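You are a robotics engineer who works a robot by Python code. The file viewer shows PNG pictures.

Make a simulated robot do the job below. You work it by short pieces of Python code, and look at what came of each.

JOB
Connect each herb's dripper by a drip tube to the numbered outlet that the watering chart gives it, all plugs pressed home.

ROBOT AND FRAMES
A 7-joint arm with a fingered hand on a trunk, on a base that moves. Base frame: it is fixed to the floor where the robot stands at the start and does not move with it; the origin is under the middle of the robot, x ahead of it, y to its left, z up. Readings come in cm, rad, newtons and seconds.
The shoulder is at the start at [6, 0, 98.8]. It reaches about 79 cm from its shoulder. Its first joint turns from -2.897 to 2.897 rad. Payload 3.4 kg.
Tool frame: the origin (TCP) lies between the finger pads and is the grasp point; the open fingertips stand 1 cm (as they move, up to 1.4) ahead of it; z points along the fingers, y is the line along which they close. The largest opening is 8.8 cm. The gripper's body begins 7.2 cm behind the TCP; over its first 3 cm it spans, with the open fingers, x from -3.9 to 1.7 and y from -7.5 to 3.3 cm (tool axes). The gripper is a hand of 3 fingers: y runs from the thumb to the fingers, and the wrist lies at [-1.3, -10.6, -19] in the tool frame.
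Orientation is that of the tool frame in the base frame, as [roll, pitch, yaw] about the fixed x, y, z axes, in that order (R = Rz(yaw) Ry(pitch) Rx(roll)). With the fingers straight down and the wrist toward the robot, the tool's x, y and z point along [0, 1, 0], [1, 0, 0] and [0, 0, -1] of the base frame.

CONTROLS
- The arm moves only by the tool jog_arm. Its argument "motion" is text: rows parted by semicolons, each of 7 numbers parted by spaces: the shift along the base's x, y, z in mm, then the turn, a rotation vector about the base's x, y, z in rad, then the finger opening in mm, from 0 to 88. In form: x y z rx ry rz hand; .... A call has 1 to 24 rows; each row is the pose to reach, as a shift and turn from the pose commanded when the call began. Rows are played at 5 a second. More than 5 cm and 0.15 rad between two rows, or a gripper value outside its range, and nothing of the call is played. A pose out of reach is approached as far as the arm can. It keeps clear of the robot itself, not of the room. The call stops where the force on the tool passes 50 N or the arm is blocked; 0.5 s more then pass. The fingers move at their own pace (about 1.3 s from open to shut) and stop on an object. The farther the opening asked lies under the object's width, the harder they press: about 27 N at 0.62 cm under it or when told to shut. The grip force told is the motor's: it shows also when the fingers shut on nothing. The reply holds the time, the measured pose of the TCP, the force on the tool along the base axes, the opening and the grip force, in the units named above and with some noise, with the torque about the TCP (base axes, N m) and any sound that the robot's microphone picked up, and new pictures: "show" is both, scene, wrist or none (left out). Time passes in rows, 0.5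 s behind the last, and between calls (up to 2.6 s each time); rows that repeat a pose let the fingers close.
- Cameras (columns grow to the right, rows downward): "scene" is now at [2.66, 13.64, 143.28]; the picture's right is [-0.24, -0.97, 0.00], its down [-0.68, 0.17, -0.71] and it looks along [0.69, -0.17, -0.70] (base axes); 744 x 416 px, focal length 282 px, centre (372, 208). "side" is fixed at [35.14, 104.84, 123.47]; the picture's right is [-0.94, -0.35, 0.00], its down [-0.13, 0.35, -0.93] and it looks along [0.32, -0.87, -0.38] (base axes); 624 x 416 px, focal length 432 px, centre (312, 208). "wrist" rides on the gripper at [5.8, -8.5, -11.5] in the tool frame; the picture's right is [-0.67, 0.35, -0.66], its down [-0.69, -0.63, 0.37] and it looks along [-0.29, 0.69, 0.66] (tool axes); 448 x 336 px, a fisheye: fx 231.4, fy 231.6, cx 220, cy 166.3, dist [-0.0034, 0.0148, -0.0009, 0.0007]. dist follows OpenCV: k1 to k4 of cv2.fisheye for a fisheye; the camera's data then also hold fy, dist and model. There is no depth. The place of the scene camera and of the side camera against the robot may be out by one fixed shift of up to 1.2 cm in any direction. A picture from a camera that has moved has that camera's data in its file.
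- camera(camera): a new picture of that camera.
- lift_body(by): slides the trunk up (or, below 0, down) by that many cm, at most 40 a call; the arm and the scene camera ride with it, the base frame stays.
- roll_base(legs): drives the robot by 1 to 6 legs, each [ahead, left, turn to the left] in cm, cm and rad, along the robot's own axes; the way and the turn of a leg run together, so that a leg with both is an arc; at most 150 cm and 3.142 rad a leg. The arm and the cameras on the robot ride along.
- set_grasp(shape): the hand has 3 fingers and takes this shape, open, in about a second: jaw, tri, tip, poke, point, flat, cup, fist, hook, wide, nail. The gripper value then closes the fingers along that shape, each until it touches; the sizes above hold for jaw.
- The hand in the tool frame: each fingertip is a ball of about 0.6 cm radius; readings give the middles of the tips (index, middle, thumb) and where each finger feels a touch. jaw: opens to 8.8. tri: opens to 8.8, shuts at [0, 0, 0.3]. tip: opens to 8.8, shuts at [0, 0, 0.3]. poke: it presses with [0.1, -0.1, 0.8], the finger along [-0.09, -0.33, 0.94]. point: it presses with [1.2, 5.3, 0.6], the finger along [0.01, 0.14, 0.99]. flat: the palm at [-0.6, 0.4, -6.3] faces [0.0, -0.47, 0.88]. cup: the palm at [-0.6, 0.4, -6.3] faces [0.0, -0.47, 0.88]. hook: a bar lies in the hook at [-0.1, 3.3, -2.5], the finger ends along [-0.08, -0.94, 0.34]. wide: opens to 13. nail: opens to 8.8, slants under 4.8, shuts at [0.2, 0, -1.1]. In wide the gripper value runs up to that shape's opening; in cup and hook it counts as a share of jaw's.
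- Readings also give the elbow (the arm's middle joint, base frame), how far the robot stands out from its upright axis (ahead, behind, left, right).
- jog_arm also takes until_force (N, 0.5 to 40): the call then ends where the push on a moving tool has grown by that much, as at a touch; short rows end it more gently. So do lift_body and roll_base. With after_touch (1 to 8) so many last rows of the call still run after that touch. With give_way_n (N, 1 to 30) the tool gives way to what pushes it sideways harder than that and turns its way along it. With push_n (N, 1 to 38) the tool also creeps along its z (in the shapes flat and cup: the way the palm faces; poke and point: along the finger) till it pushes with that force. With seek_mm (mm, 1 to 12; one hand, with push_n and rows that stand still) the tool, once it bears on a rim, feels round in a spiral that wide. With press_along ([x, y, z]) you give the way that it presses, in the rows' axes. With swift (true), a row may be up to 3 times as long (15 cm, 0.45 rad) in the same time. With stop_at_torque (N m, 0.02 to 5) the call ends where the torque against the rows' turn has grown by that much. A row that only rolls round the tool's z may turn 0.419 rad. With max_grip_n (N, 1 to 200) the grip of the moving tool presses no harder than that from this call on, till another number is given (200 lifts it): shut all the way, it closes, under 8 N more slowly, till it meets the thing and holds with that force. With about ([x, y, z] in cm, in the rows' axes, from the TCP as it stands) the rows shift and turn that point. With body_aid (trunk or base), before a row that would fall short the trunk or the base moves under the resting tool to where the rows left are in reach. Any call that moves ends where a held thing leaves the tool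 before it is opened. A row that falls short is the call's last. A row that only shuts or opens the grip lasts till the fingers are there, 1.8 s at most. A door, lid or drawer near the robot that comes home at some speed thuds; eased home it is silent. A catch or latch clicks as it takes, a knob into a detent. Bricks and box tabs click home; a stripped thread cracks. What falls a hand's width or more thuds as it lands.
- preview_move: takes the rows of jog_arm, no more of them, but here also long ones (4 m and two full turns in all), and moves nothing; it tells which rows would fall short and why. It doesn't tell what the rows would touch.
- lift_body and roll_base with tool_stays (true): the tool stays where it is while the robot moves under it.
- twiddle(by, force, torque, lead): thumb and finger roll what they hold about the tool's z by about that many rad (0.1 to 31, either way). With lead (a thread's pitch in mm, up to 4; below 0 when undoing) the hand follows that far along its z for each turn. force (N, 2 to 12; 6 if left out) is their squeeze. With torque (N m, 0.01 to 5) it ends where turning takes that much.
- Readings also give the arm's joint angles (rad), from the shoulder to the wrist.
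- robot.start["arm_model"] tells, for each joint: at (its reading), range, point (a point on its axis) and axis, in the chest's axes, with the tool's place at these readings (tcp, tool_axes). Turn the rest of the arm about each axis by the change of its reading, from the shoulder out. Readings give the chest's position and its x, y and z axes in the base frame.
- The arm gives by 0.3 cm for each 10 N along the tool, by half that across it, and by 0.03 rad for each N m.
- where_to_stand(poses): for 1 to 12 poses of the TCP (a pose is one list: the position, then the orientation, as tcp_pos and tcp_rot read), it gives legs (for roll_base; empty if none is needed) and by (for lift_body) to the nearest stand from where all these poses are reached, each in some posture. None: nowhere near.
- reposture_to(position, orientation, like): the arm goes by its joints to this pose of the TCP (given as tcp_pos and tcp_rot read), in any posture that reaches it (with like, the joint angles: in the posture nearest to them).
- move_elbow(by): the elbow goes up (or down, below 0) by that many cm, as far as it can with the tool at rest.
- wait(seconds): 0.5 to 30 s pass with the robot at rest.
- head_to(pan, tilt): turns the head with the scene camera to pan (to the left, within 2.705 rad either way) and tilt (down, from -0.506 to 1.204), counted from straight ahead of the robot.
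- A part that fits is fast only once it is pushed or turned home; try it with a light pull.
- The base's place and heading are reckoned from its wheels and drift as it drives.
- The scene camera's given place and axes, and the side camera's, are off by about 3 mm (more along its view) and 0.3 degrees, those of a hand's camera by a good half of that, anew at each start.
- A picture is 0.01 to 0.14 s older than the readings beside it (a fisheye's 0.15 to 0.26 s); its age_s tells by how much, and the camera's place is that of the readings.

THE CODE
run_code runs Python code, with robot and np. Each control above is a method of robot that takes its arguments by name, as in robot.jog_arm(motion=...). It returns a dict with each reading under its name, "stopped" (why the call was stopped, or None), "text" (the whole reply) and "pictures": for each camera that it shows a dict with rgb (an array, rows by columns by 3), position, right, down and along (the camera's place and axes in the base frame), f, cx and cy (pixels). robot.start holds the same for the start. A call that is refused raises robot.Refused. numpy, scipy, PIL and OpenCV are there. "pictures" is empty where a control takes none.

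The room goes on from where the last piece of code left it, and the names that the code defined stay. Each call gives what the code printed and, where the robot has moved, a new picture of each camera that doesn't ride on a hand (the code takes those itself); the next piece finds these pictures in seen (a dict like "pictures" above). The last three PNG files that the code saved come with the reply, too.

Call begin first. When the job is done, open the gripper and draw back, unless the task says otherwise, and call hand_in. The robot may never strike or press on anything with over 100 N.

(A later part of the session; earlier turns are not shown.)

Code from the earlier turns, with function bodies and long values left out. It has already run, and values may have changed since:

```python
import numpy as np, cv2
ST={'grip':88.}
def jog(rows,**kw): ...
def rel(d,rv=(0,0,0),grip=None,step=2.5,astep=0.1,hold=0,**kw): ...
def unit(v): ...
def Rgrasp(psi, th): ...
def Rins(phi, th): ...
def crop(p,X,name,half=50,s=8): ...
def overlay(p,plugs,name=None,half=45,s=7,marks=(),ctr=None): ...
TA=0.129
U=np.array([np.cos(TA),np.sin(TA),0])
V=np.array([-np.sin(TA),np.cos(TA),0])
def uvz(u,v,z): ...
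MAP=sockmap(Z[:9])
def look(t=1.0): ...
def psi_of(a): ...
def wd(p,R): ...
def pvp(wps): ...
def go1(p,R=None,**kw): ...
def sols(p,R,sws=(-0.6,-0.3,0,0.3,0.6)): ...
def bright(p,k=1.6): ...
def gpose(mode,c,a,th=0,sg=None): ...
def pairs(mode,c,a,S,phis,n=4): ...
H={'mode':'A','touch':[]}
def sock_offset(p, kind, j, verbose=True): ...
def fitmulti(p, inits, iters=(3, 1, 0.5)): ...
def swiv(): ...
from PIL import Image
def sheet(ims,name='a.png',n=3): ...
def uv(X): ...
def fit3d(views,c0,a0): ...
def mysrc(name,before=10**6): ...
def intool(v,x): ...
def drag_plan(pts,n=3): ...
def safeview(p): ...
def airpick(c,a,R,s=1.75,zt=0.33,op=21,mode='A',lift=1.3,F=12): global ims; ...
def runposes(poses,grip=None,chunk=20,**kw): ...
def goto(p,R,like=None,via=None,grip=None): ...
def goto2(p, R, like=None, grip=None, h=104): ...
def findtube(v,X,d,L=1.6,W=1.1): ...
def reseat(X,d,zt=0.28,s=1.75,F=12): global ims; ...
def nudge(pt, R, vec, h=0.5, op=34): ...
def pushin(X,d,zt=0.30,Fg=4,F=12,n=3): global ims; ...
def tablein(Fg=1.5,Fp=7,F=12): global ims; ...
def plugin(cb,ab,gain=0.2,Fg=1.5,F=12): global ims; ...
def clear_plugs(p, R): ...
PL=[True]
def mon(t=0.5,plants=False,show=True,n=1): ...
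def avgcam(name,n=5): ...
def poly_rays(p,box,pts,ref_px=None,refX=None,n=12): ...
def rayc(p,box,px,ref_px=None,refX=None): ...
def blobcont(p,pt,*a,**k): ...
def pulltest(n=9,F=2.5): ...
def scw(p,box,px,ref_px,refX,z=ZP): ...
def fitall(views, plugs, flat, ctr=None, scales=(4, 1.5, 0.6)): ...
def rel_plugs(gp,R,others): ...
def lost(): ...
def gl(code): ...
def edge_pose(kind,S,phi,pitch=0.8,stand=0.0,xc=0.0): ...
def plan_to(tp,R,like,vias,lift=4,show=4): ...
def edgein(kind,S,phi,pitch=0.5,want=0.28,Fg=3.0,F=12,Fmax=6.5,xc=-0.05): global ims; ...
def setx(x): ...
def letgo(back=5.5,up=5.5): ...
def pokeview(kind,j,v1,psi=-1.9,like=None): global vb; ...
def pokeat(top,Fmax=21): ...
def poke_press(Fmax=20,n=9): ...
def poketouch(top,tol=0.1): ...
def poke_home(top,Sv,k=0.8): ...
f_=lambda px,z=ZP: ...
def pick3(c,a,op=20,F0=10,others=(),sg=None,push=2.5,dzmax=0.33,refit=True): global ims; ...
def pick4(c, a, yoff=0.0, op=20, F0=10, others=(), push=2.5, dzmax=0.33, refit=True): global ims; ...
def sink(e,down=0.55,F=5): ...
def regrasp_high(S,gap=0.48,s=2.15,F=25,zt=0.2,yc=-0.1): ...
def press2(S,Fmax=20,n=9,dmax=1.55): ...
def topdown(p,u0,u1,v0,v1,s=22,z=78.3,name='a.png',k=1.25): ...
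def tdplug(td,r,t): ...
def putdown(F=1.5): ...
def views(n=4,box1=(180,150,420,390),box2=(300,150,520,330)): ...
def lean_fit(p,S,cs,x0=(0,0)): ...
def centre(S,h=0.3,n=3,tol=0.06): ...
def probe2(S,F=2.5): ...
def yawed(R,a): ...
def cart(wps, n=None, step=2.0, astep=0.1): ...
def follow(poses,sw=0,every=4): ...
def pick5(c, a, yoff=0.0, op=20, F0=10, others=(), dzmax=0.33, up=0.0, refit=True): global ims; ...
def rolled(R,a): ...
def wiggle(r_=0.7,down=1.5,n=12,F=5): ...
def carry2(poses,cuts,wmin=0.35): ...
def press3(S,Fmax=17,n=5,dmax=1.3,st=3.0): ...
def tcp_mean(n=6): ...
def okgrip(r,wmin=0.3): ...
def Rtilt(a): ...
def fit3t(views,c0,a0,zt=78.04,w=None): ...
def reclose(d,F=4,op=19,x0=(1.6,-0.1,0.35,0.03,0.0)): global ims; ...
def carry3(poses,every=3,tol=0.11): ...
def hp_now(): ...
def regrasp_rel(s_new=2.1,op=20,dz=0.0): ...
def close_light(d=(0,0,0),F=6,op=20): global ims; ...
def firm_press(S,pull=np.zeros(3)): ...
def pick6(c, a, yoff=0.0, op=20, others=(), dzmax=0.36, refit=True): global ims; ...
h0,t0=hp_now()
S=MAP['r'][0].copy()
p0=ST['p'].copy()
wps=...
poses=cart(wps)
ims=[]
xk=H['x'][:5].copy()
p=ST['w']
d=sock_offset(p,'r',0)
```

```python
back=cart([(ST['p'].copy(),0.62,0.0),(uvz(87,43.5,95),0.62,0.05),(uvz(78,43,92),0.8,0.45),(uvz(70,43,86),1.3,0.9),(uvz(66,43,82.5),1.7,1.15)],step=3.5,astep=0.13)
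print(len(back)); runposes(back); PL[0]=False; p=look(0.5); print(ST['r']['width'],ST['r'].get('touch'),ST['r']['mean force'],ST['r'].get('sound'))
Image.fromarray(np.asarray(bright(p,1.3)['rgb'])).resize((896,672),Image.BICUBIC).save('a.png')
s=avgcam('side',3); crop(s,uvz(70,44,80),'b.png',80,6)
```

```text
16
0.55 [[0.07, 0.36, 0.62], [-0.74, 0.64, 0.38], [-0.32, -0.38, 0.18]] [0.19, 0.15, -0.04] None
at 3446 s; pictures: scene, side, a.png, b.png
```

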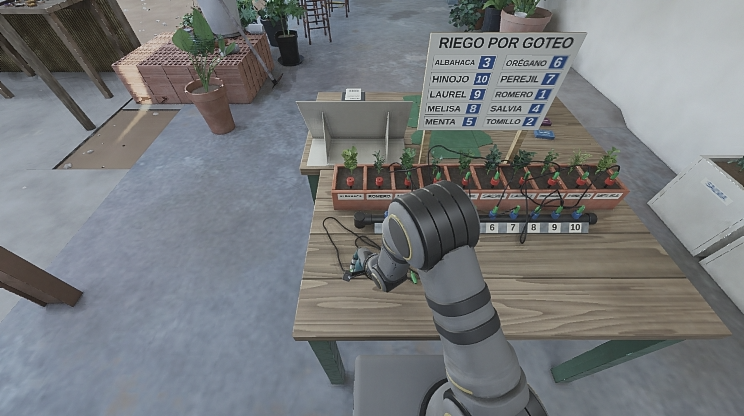

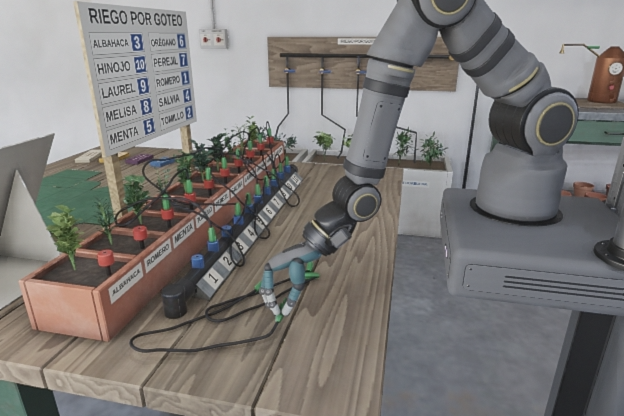

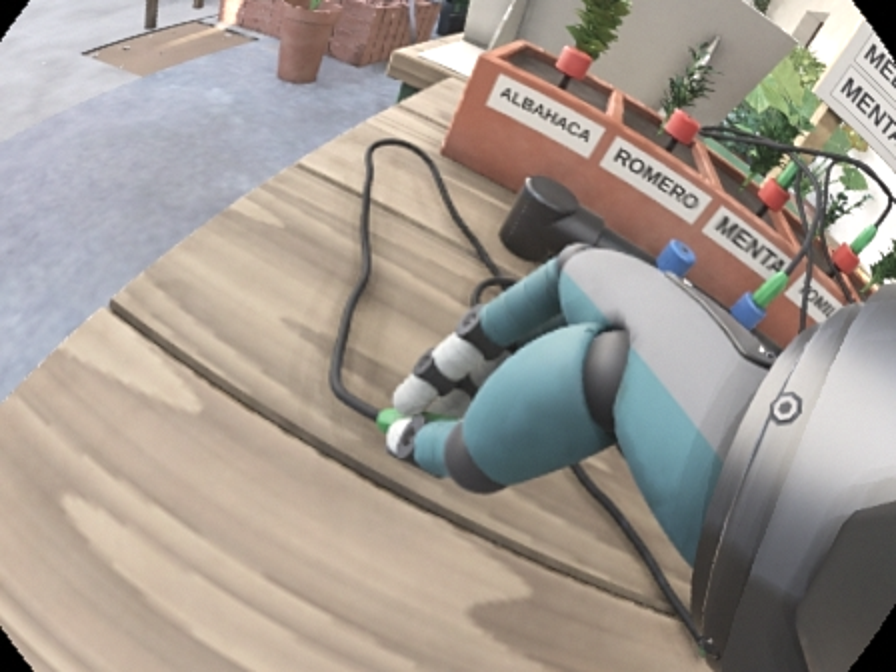

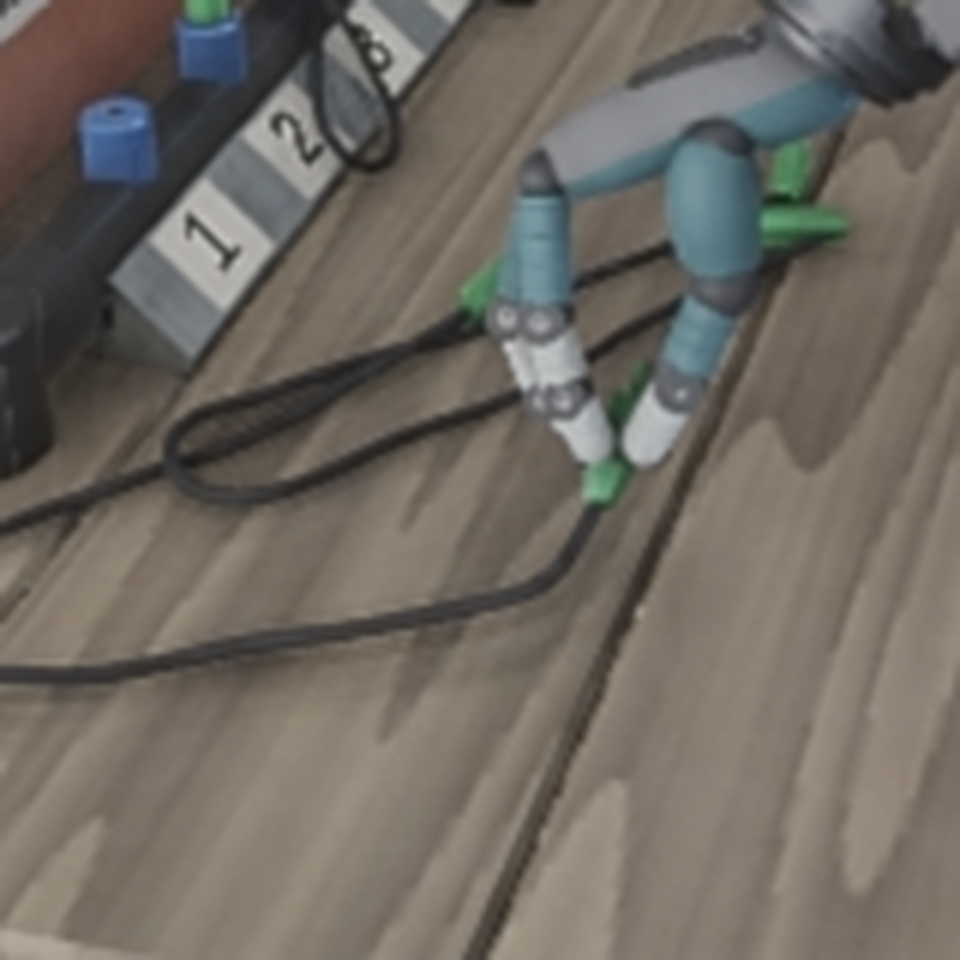

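```python
for h in (1.2,0.8,0.4,0.1):
    for t in (1.57,1.0,0.5,0.0):
        z=79 if t>0.9 else (83 if t>0.3 else 86.5)
        P=uvz(65,43,z); R_=Rins(h,t); S_=[s_ for s_ in sols(P,R_,(0,)) if s_[0][5]<0]
        print(h,t,[(s_[0],round(s_[2],2)) for s_ in S_],round(wd(P,R_),1))
print(ST['q'],swiv())
```

```text
1.2 1.57 [(array([-0.76,  0.84, -0.  ,  1.95,  1.74, -0.62, -0.6 ]), np.float64(0.62))] 38.0
1.2 1.0 [(array([-0.64,  0.87, -0.  ,  2.24,  0.52, -0.81,  0.8 ]), np.float64(0.32))] 31.3
1.2 0.5 [(array([-0.52,  1.01, -0.  ,  2.33,  0.14, -1.37,  1.28]), np.float64(0.24))] 29.2
1.2 0.0 [(array([-0.47,  1.26, -0.  ,  2.19,  0.04, -1.88,  1.58]), np.float64(0.13))] 32.5
0.8 1.57 [(array([-0.78,  0.92, -0.  ,  1.76,  2.17, -0.81, -0.66]), np.float64(0.69))] 41.9
0.8 1.0 [(array([-0.82,  0.9 , -0.  ,  2.12,  1.2 , -0.78,  0.66]), np.float64(0.45))] 34.2
0.8 0.5 [(array([-0.85,  1.  , -0.  ,  2.24,  0.85, -1.25,  1.34]), np.float64(0.32))] 31.3
0.8 0.0 [(array([-0.87,  1.24, -0.  ,  2.12,  0.84, -1.72,  1.74]), np.float64(0.29))] 34.2
0.4 1.57 [(array([-0.77,  1.01, -0.  ,  1.54,  2.47, -1.04, -0.6 ]), np.float64(0.39))] 45.9
0.4 1.0 [(array([-0.9 ,  0.97, -0.  ,  1.89,  1.82, -0.87,  0.44]), np.float64(0.67))] 39.2
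0.4 0.5 [(array([-1.01,  1.03, -0.  ,  2.  ,  1.48, -1.17,  1.14]), np.float64(0.56))] 36.8
0.4 0.0 [(array([-1.05,  1.24, -0.  ,  1.89,  1.42, -1.57,  1.56]), np.float64(0.44))] 39.2
0.1 1.57 [(array([-0.73,  1.09, -0.  ,  1.38,  2.65, -1.2 , -0.51]), np.float64(0.21))] 48.6
0.1 1.0 [(array([-0.9 ,  1.04, -0.  ,  1.68,  2.16, -1.02,  0.34]), np.float64(0.7))] 43.4
0.1 0.5 [(array([-1.03,  1.1 , -0.  ,  1.76,  1.87, -1.25,  0.96]), np.float64(0.76))] 41.9
0.1 0.0 [(array([-1.08,  1.3 , -0.  ,  1.63,  1.74, -1.61,  1.36]), np.float64(0.4))] 44.3
[-0.46  0.69 -0.05  2.24 -0.15 -0.55  0.73] -0.033424854266663265
at 3446 s; pictures: none, as the robot has not moved
```

```python
h0,t0=hp_now()
ps_=cart([(ST['p'].copy(),h0,t0),(uvz(65,43,81.3),1.45,1.0),(uvz(63.5,44,80.8),0.55,0.9)],step=2,astep=0.1); follow(ps_,every=3)
runposes(ps_); p=look(0.5); print(ST['r']['width'],ST['r'].get('touch'),ST['r']['mean force'])
Image.fromarray(np.asarray(bright(p,1.3)['rgb'])).resize((896,672),Image.BICUBIC).save('a.png')
s=avgcam('side',3); crop(s,uvz(70,44,80),'b.png',80,6)
```

```text
0 [65.72 43.   82.15] [-0.43  0.71 -0.    2.27 -0.04 -0.62  0.71] m 0.29 jump 0.11 wd 30.6
3 [64.85 43.1  81.25] [-0.55  0.78 -0.    2.31  0.26 -0.79  0.81] m 0.25 jump 0.14 wd 29.6
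6 [64.4 43.4 81.1] [-0.72  0.8  -0.    2.28  0.7  -0.82  0.82] m 0.28 jump 0.15 wd 30.3
9 [63.95 43.7  80.95] [-0.86  0.84 -0.    2.2   1.14 -0.83  0.77] m 0.37 jump 0.15 wd 32.4
12 [63.5 44.  80.8] [-0.96  0.9  -0.    2.05  1.56 -0.88  0.68] m 0.51 jump 0.14 wd 35.7
0.56 [[0.03, 0.47, 0.53], [-0.75, 0.6, 0.29], [-0.17, -0.4, 0.12]] [-0.05, 0.06, -0.16]
at 3453 s; pictures: scene, side, a.png, b.png
```

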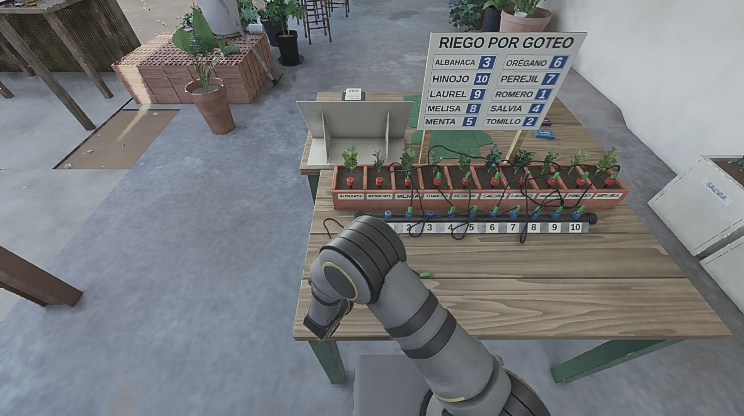

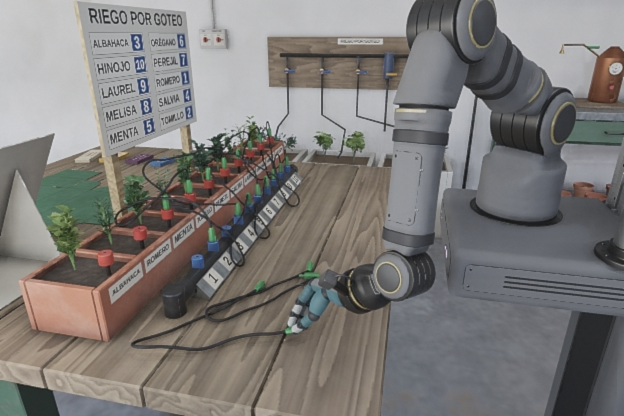

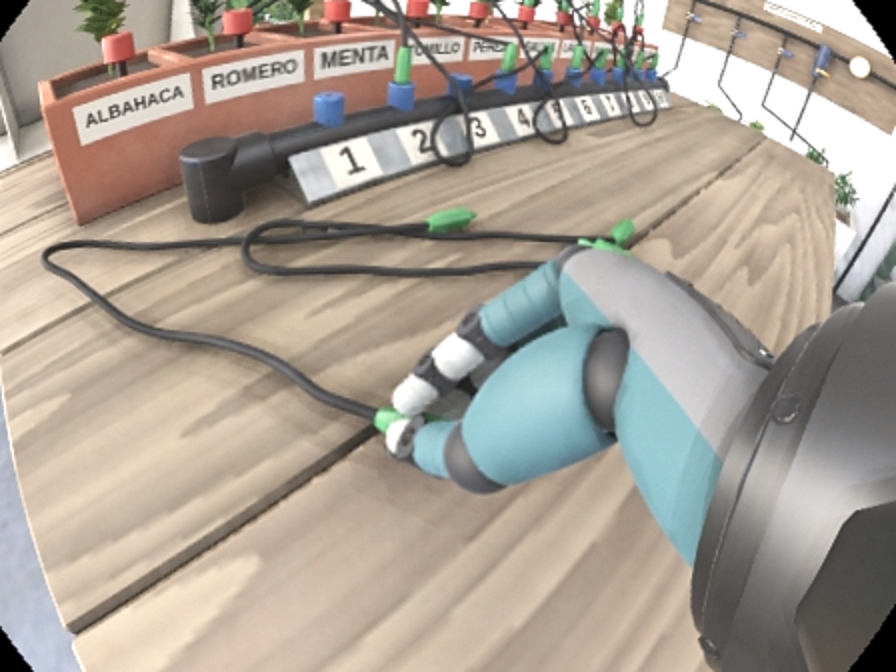

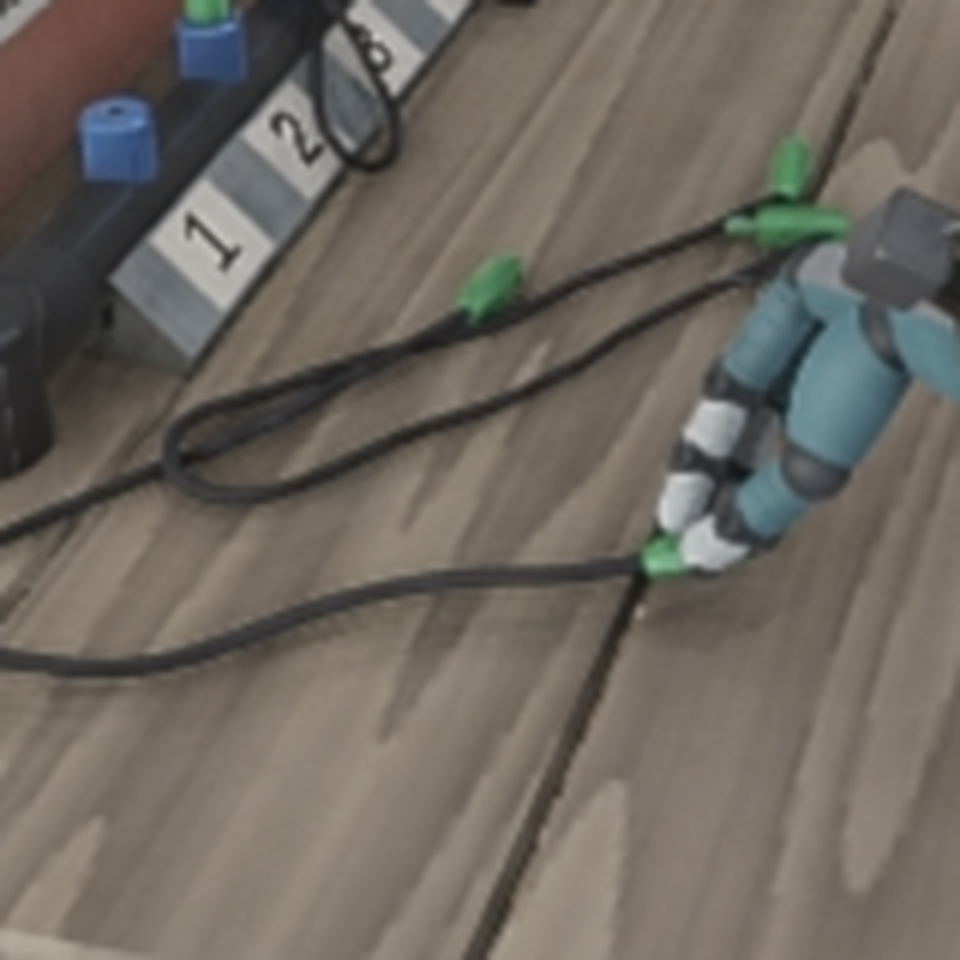

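```python
r=jog([[0,0,-3*(i+1),0,0,0,0] for i in range(3)]+[[0,0,-9-0.9*(i+1),0,0,0,0] for i in range(14)],until_force=1.5); look(0.5); print(r['stopped'],uv(ST['p']),ST['r']['mean force'])
jog([[0,0,0.5,0,0,0,24]]*4); rel([0,0,4],step=1.0); 
R=Rgrasp(0.55+np.pi,0); go1(uvz(63.0,43.5,84.5),R,grip=22); v2=look(0.8); print(ST['q'],swiv())
td=topdown(v2,56,76,34,54,s=40)
s=avgcam('side',3); crop(s,uvz(66,44,80),'b.png',50,9)
```

```text
stopped in row 8: the force on the tool changed by as much as was asked; the commanded pose now lies on the row's line, as far along as the tool got [63.45 44.17 79.45] [-0.18, -0.12, 1.28]
[-0.51  0.82  0.37  1.76  2.17 -1.15 -0.53] 0.2729008461801667
at 3461 s; pictures: scene, side, a.png, b.png
```

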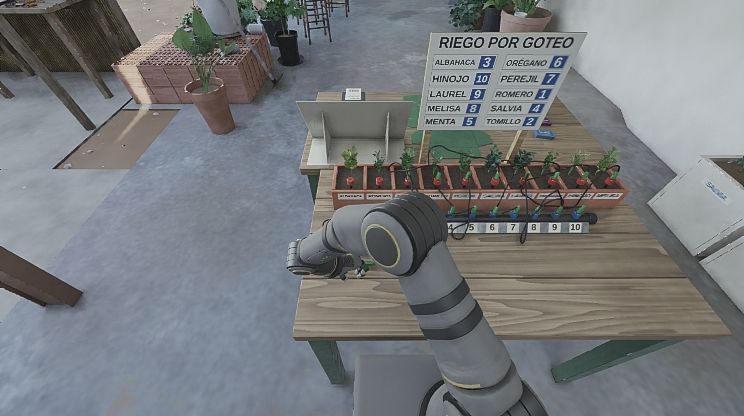

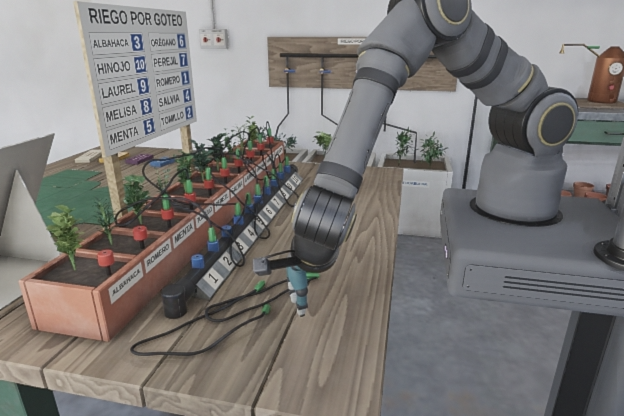

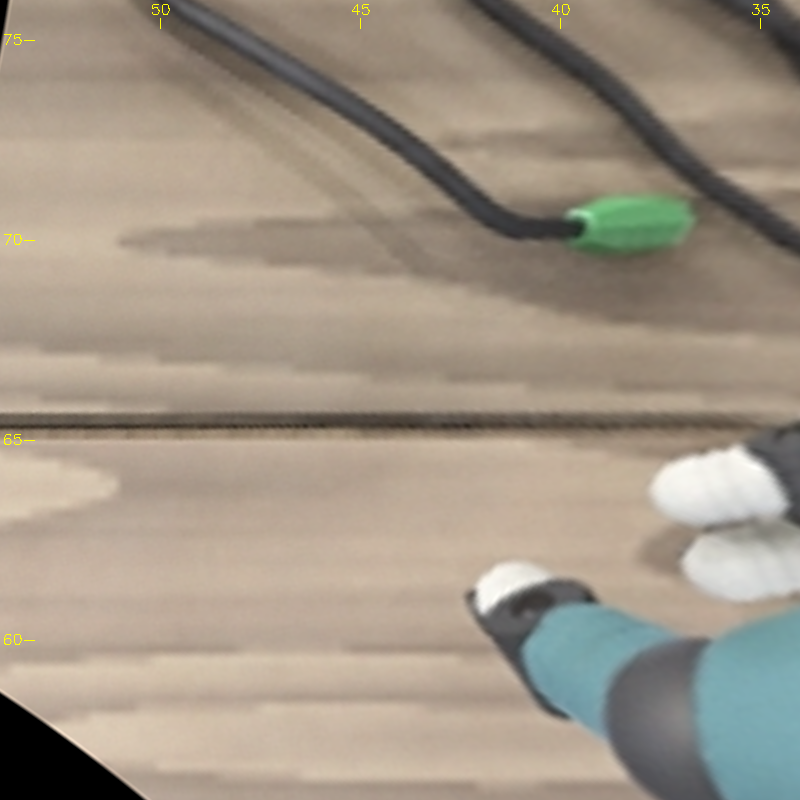

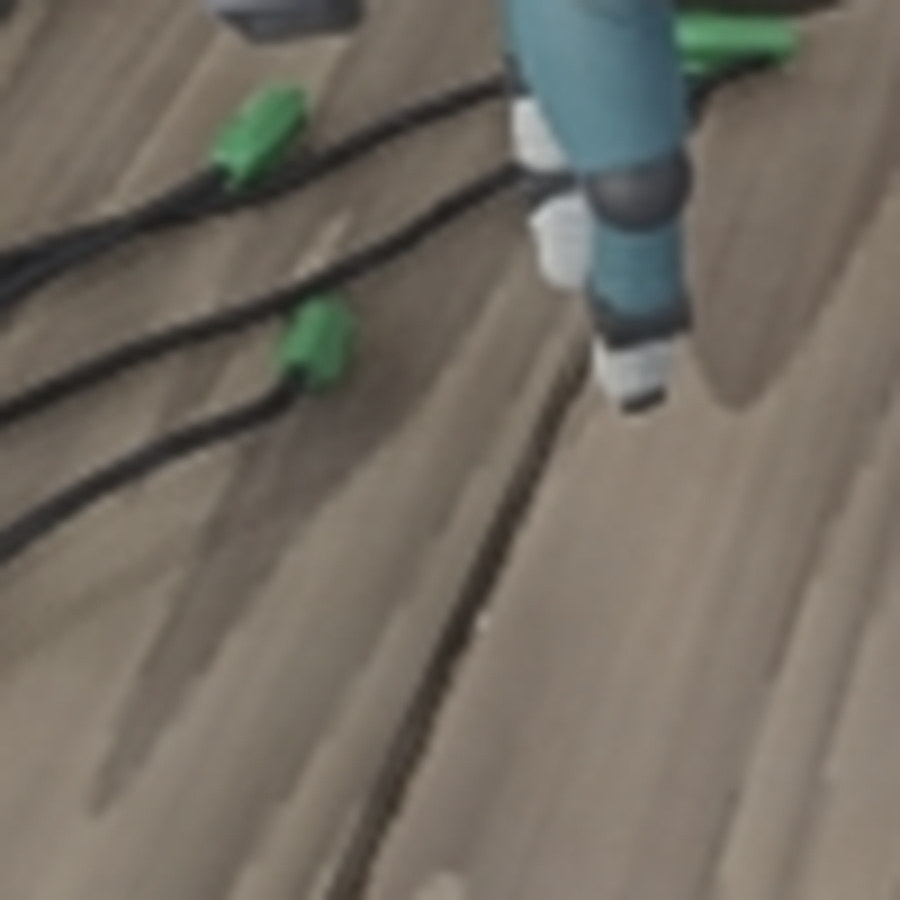

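```python
c,a=tdplug(td,(572,228),(720,212)); a0=unit(a+[0,0,-0.45]); c=c+[0,0,0.0]-U*0.3+V*0.5
gp,R=gpose('A',c,unit(a*[1,1,0]))
go1(gp+[0,0,5.0]+a*1.0,R,grip=20); v3=look(0.8); print(ST['q'],swiv())
c3,a3=fit3d([v2,v3],c,a0); print(uv(c3),uv(a3))
c4,a4=fit3t([v2,v3],c3,a3)
sheet([overlay(bright(v,1.3),[(c4,a4)],half=h,s=8) for v,h in ((v2,40),(v3,55))],n=3)
print(mysrc('_mon') if mysrc('_mon') else ''); import inspect
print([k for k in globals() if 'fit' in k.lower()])
```

```text
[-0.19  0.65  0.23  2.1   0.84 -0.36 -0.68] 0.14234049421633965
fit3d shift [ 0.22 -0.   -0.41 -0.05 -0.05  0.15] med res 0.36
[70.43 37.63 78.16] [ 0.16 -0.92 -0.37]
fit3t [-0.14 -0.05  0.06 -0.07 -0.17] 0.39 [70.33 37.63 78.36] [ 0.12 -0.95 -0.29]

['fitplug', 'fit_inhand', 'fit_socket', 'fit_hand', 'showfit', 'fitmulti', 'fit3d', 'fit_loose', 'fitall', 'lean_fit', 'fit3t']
at 3466 s; pictures: scene, side, a.png
```

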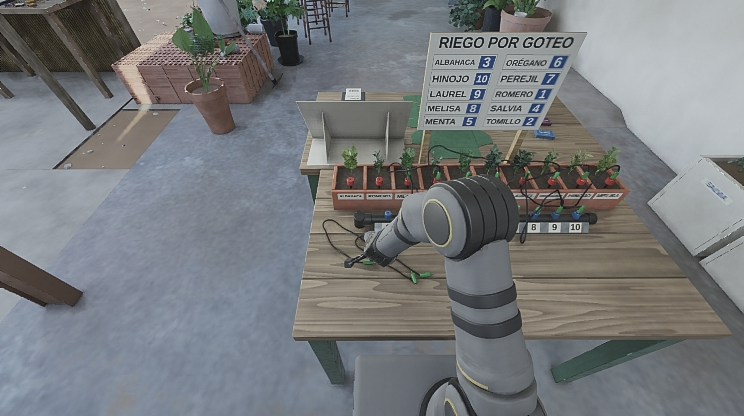

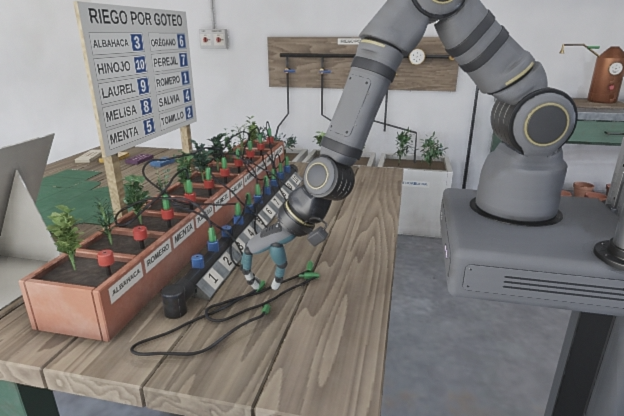

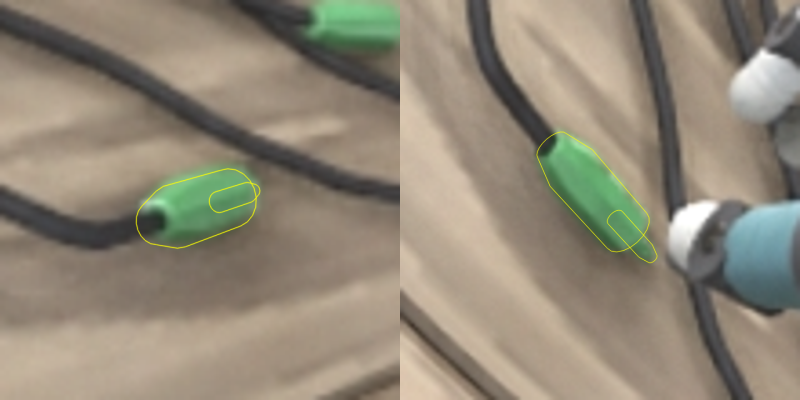

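```python
v5=goto2(uvz(68,22,86),Rgrasp(TA-1.5,0),like=(-0.3,-0.5,0),grip=22); v5=look(0.8); print(ST['q'],swiv())
td=topdown(v5,58,80,14,40,s=36)
s=avgcam('side',5); crop(s,MAP['r'][1]+[0,0,2],'b.png',50,9)
sc=avgcam('scene',5); crop(sc,MAP['r'][1]-V*4,'c.png',50,9)
```

```text
goto q [ 0.08  0.46  0.    2.33 -0.33 -0.3   0.19] 0 0.24
travel rows 17 clear 8.6 end [64.75 30.26 86.  ]
[ 0.39  0.47  0.3   2.33 -0.02 -0.28 -0.21] 0.13916388629841142
at 3472 s; pictures: scene, side, a.png, b.png, c.png
```

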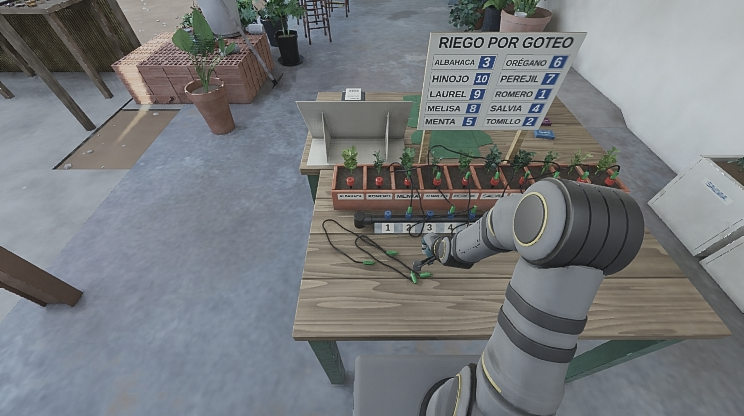

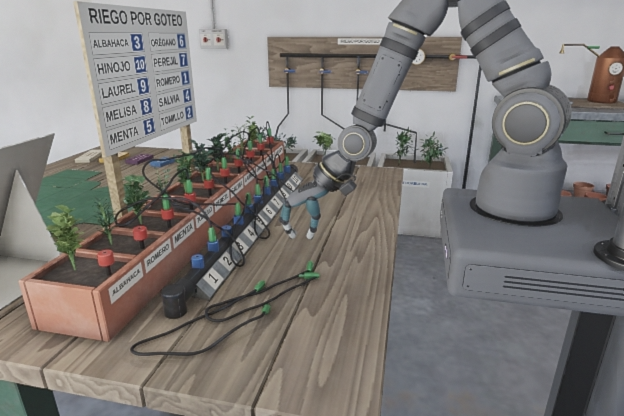

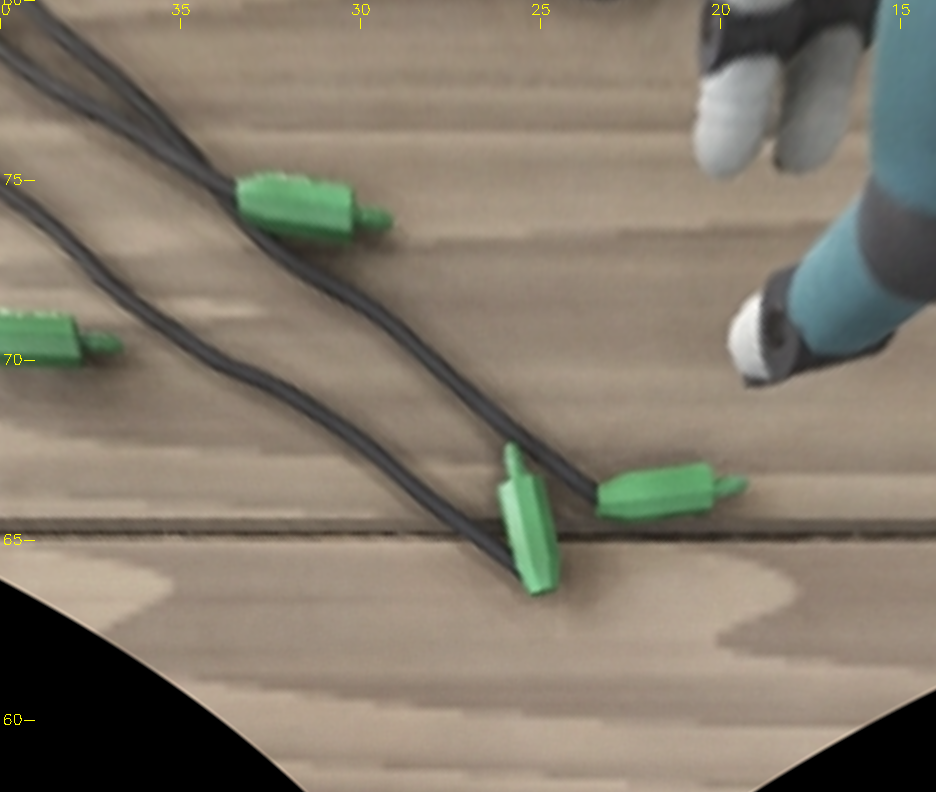

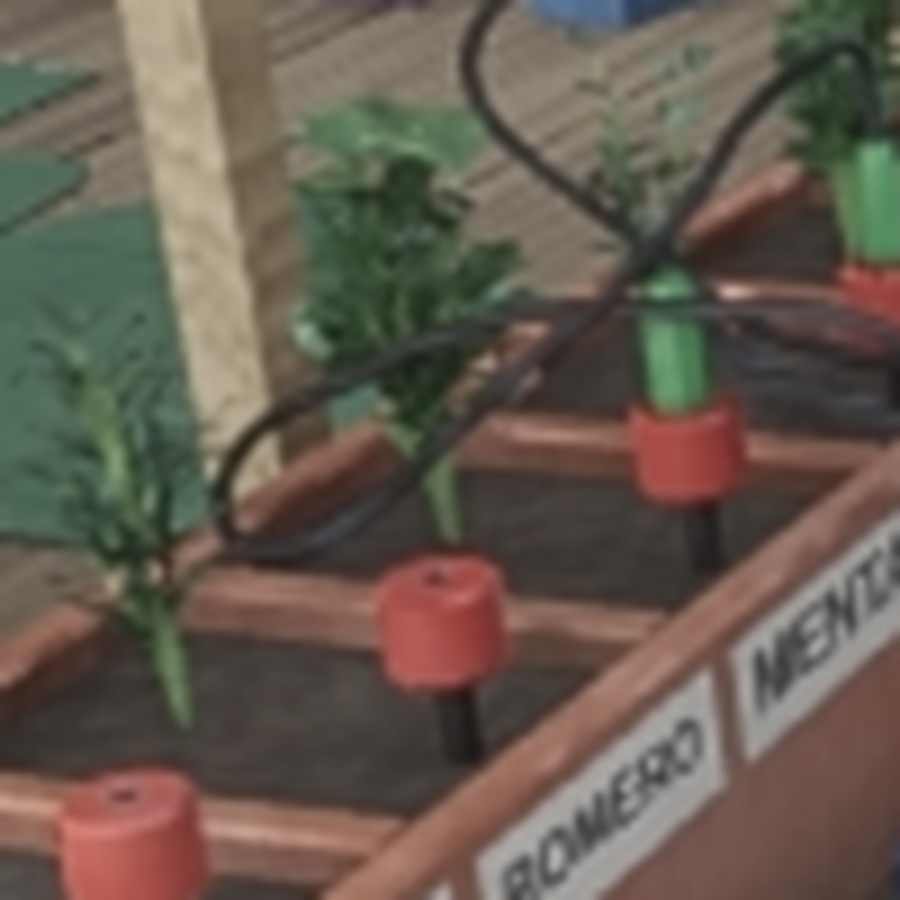

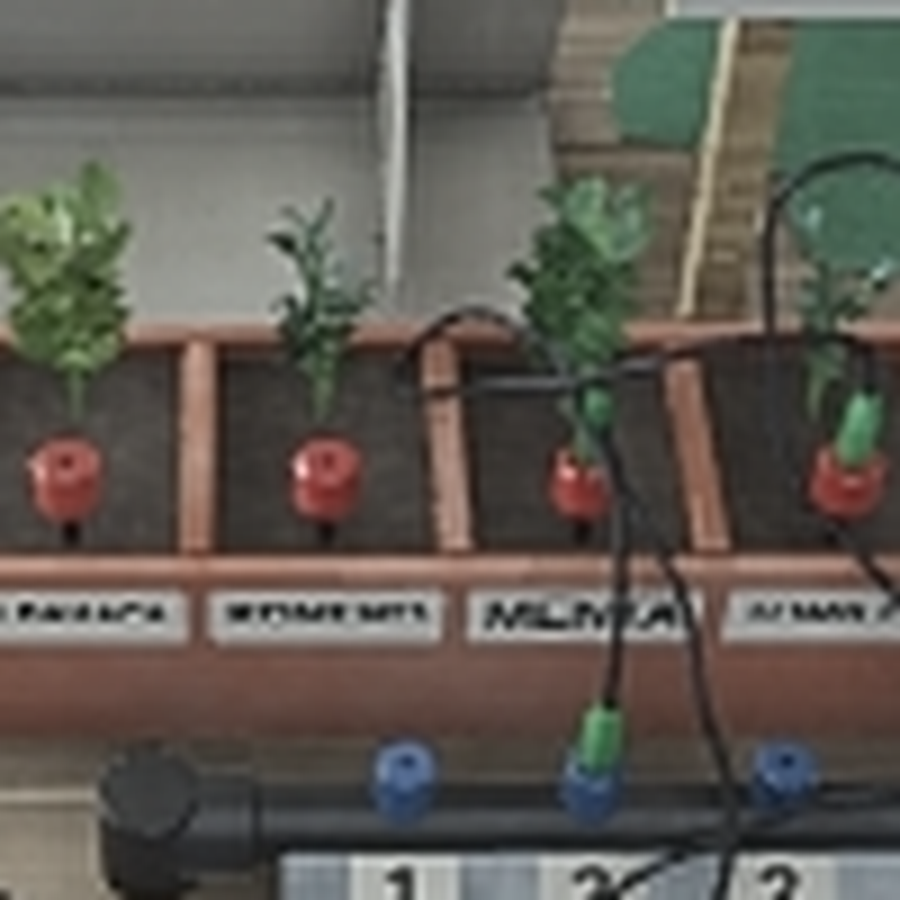

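```python
c,a=tdplug(td,(598,497),(746,483)); cF,aF=tdplug(td,(541,592),(511,444))
(c,a),(cF,aF)=fitmulti(v5,[(c,a),(cF,aF)]); print(uv(c),psi_of(a)-TA)
o=pairs('A',c,a,MAP['r'][1],[0.3,0.45,0.15],n=3)
gp,R=gpose('A',c,a); go1(gp+[0,0,3.5],R,grip=20); print(ST['q'],swiv())
c,a=pick6(c,a,0.0,20,others=[(cF,aF)]); sheet(ims,n=3); print(ST['q'],swiv())
```

```text
multi [([63.3, 28.53], -1.32), ([62.76, 33.65], 0.35)] 0.14
[66.35 20.47 78.57] -1.4472695068916275
A 2.38 phi 0.3 g [ 0.11  0.73  0.    2.29 -0.28 -0.53  0.06] 0 i [-0.37  1.33  0.    1.14  0.83 -1.08  1.09]
A 2.46 phi 0.3 g [-0.37  0.8  -0.44  2.29 -0.5  -0.64  0.55] -0.35 i [-0.37  1.33  0.    1.14  0.83 -1.08  1.09]
A 2.51 phi 0.45 g [ 0.11  0.73  0.    2.29 -0.28 -0.53  0.06] 0 i [-0.31  1.29  0.    1.24  0.59 -1.04  1.24]
wd grasp 30.1 27.2 ins [52.3, 50.9, 54.2]
[ 0.41  0.61  0.29  2.34 -0.1  -0.4  -0.24] 0.17370400720262866
multi [([63.1, 28.55], -1.35), ([62.63, 33.69], 0.35)] 0.24
down dz 0.11 tool [-1.4  -0.1   0.42] [0.14, -0.09, 3.42] [[0.74, 1.59, 0.99], [-0.58, 1.5, 1.05], None] [[0.93, 1.62, 1.0], None, None]
shut 0.4 4.4 [[0.67, 0.39, 0.51], [-0.86, 0.4, 0.35], [0.12, -1.06, 0.5]] None dz 0.11
t 3484 w 0.43 g 3.7 x [ 1.54 -0.3   0.39  0.02  0.09  0.32] tip [-2.61 -0.35  0.15] (0.21, 54, np.float64(-0.3), np.float64(0.01)) 
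[[0.57, 0.57, 0.34], [-0.94, 0.5, 0.28], [0.15, -1.11, 0.61]] [1.19, 1.07, 5.24]
t 3485 w 0.25 g 3.8 x [ 1.54 -0.3   0.41  0.    0.04  0.32] tip [-2.61 -0.3   0.31] (0.24, 61, np.float64(-0.31), np.float64(-0.04)) 
[[0.55, 0.42, 0.4], [-0.97, 0.53, 0.28], [0.16, -1.12, 0.6]] [1.07, 0.47, 6.19]
[ 0.38  0.74  0.25  2.3  -0.1  -0.5  -0.27] 0.18857720937510514
at 3485 s; pictures: scene, side, a.png
```

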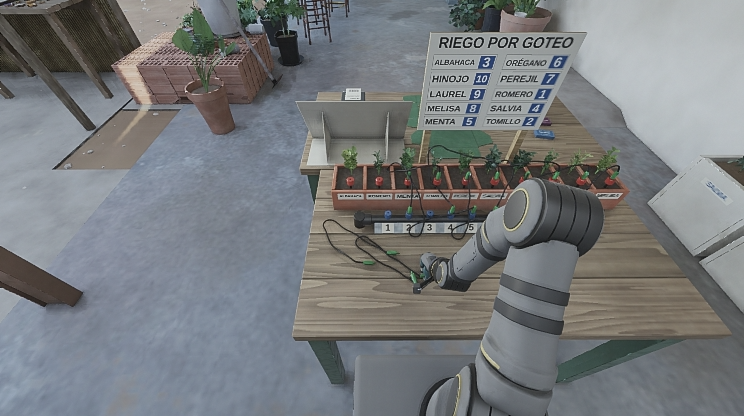

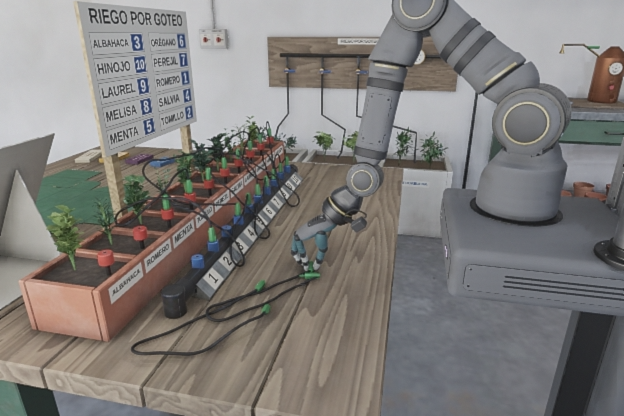

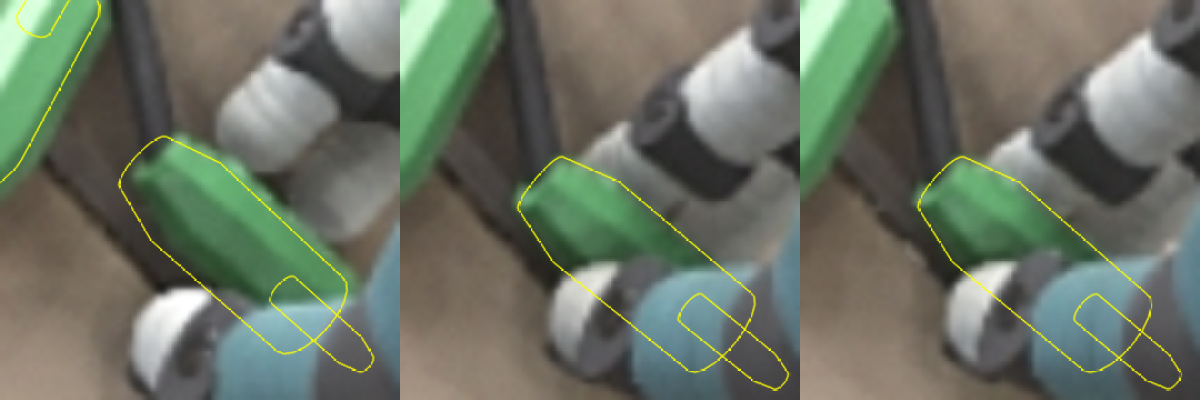

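```python
r=rel([0,0,0.35],step=0.2); mon(0.5,n=1); print(ST['r'].get('touch'),ST['r']['mean force'])
r=rel(U*2.6,step=0.7); mon(0.5,n=1); print(ST['r'].get('touch'),ST['r']['mean force'])
r=jog([[0,0,-0.5*(i+1),0,0,0,0] for i in range(10)],until_force=1.5); mon(0.5,n=2); print(r['stopped'] is not None,ST['r'].get('touch'),ST['r']['mean force'],ST['p'][2])
sheet(ims[-3:],n=3)
```

```text
t 3486 w 0.20 g 4.0 x [ 1.49 -0.3   0.52 -0.01  0.03  0.33] tip [-2.57 -0.28  0.44] (0.4, 60, np.float64(-0.3), np.float64(-0.05)) 
[[0.46, 0.34, 0.32], [-0.92, 0.45, 0.23], [-0.02, -0.93, 0.36]] [0.44, 0.39, -0.16]
t 3488 w 0.20 g 4.6 x [ 1.52 -0.3   0.55 -0.02  0.04  0.35] tip [-2.6  -0.26  0.45] (0.34, 60, np.float64(-0.3), np.float64(-0.06)) 
[[0.5, 0.31, 0.5], [-0.92, 0.39, 0.35], [0.07, -0.93, 0.31]] [-0.07, 0.19, -0.05]
t 3491 w 0.30 g 4.5 x [ 1.57 -0.31  0.49 -0.02  0.1   0.29] tip [-2.64 -0.27  0.24] (0.34, 55, np.float64(-0.31), np.float64(-0.05)) 
True [[0.58, 0.32, 0.35], [-1.0, 0.39, 0.37], [0.05, -1.02, 0.38]] [0.01, -0.28, 1.4] 78.96034335696412
at 3491 s; pictures: scene, side, a.png
```

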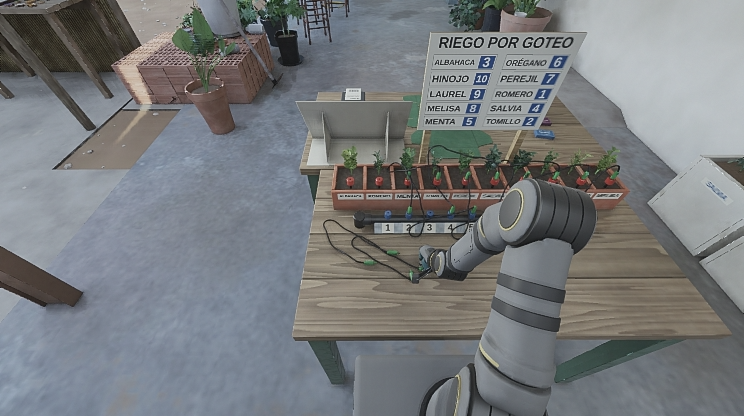

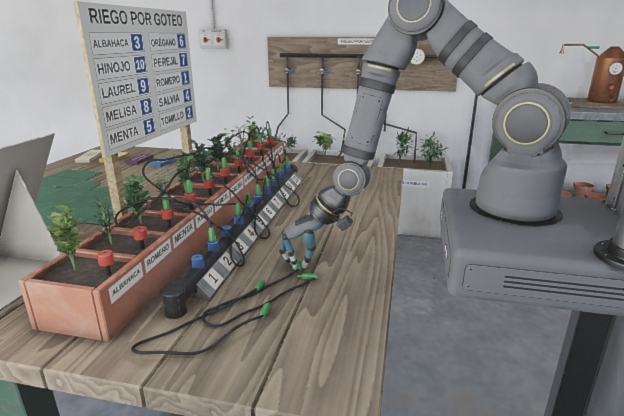

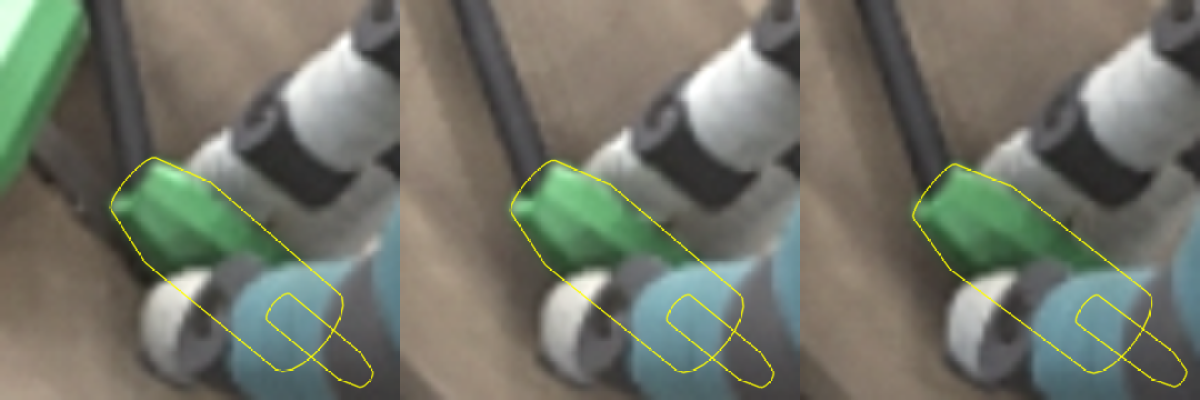

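```python
R=ST['R'].copy()
jog([[0,0,0.5,0,0,0,19]]*3); e=R@np.array([0,-0.2,0])*10
jog([[e[0],e[1],0,0,0,0,19]]*2+[[e[0],e[1],-0.5*(i+1),0,0,0,19] for i in range(10)],until_force=1.5); v8=look(0.6); print(ST['p'][2],ST['r']['mean force'],ST['r'].get('touch'))
im0=intool(v8,[1.57,-0.1,0.35,0.0,0.0])
r=jog([[0]*7]*5,max_grip_n=4); print('shut',r['width'],r['grip_force'],r.get('touch'))
H.update(mode='A',touch=[],x=np.array([1.57,-0.1,0.35,0.0,0.0]),snap=False); ims=[im0]
for i in range(2): mon(0.8,n=2); print(ST['r'].get('touch'),ST['r']['mean force'])
sheet(ims,n=3)
```

```text
78.92066083668902 [-0.02, -0.34, 1.05] [None, None, [0.31, -1.93, 1.01]]
shut 0.65 3.7 [[0.42, 0.44, 0.43], [-0.89, 0.51, 0.28], [0.08, -0.88, 0.4]]
t 3497 w 0.61 g 4.2 x [ 1.69 -0.17  0.4   0.03  0.02  0.21] tip [-2.77 -0.25  0.33] (0.22, 54, np.float64(-0.17), np.float64(0.01)) 
[[0.43, 0.49, 0.41], [-0.93, 0.45, 0.29], [0.17, -0.83, 0.43]] [0.17, -0.3, 1.36]
t 3498 w 0.61 g 3.7 x [ 1.7  -0.15  0.44  0.03  0.02  0.2 ] tip [-2.78 -0.22  0.38] (0.26, 54, np.float64(-0.15), np.float64(0.01)) 
[[0.51, 0.49, 0.39], [-0.93, 0.56, 0.33], [0.06, -0.76, 0.37]] [0.51, -0.41, 1.27]
at 3499 s; pictures: scene, side, a.png
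```

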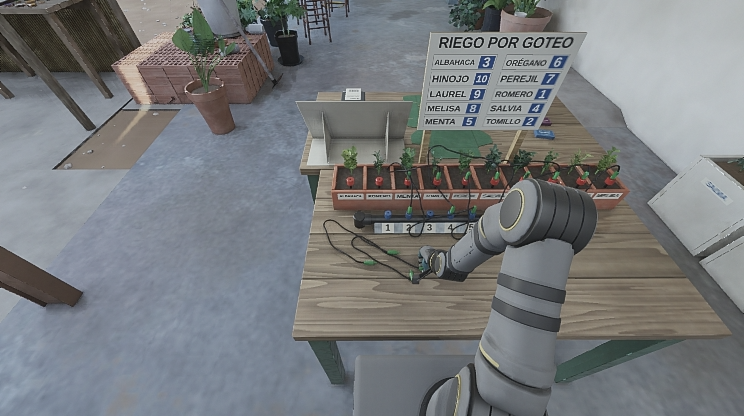

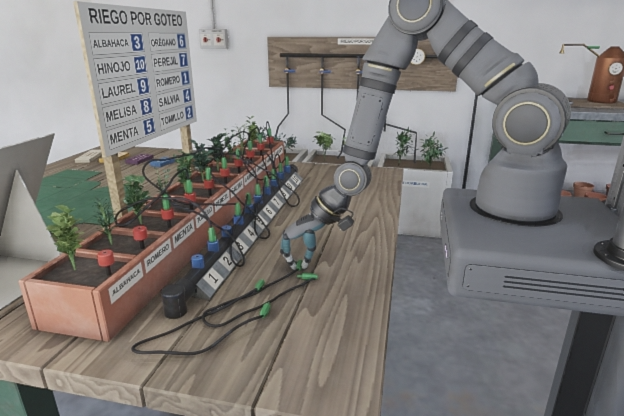

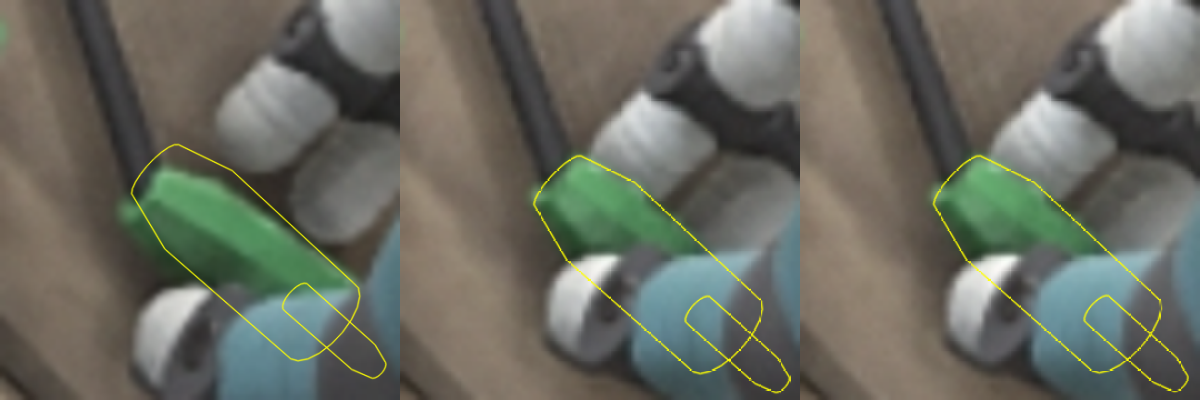

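```python
ims=[]
r=jog([[0]*7]*5,push_n=3); mon(0.5,n=2); print(ST['r'].get('touch'),ST['r']['mean force'],ST['p'][2])
mon(0.8,n=2); print(ST['r'].get('touch'),ST['r']['mean force'],ST['p'][2])
sheet(ims,n=3)
```

```text
t 3501 w 0.61 g 4.0 x [ 1.67 -0.18  0.38  0.01 -0.01  0.1 ] tip [-2.75 -0.21  0.41] (0.15, 53, np.float64(-0.18), np.float64(-0.01)) 
[[0.67, 0.51, 0.4], [-0.9, 0.53, 0.27], [0.21, -0.94, 0.59]] [0.32, 0.08, 3.43] 78.97317507158978
t 3502 w 0.61 g 4.1 x [ 1.67 -0.19  0.36  0.01 -0.01  0.12] tip [-2.75 -0.22  0.37] (0.15, 54, np.float64(-0.19), np.float64(-0.0)) 
[[0.63, 0.47, 0.39], [-0.84, 0.51, 0.34], [0.15, -0.89, 0.6]] [-0.02, 0.38, 3.35] 78.97324059717997
at 3502 s; pictures: scene, side, a.png
```

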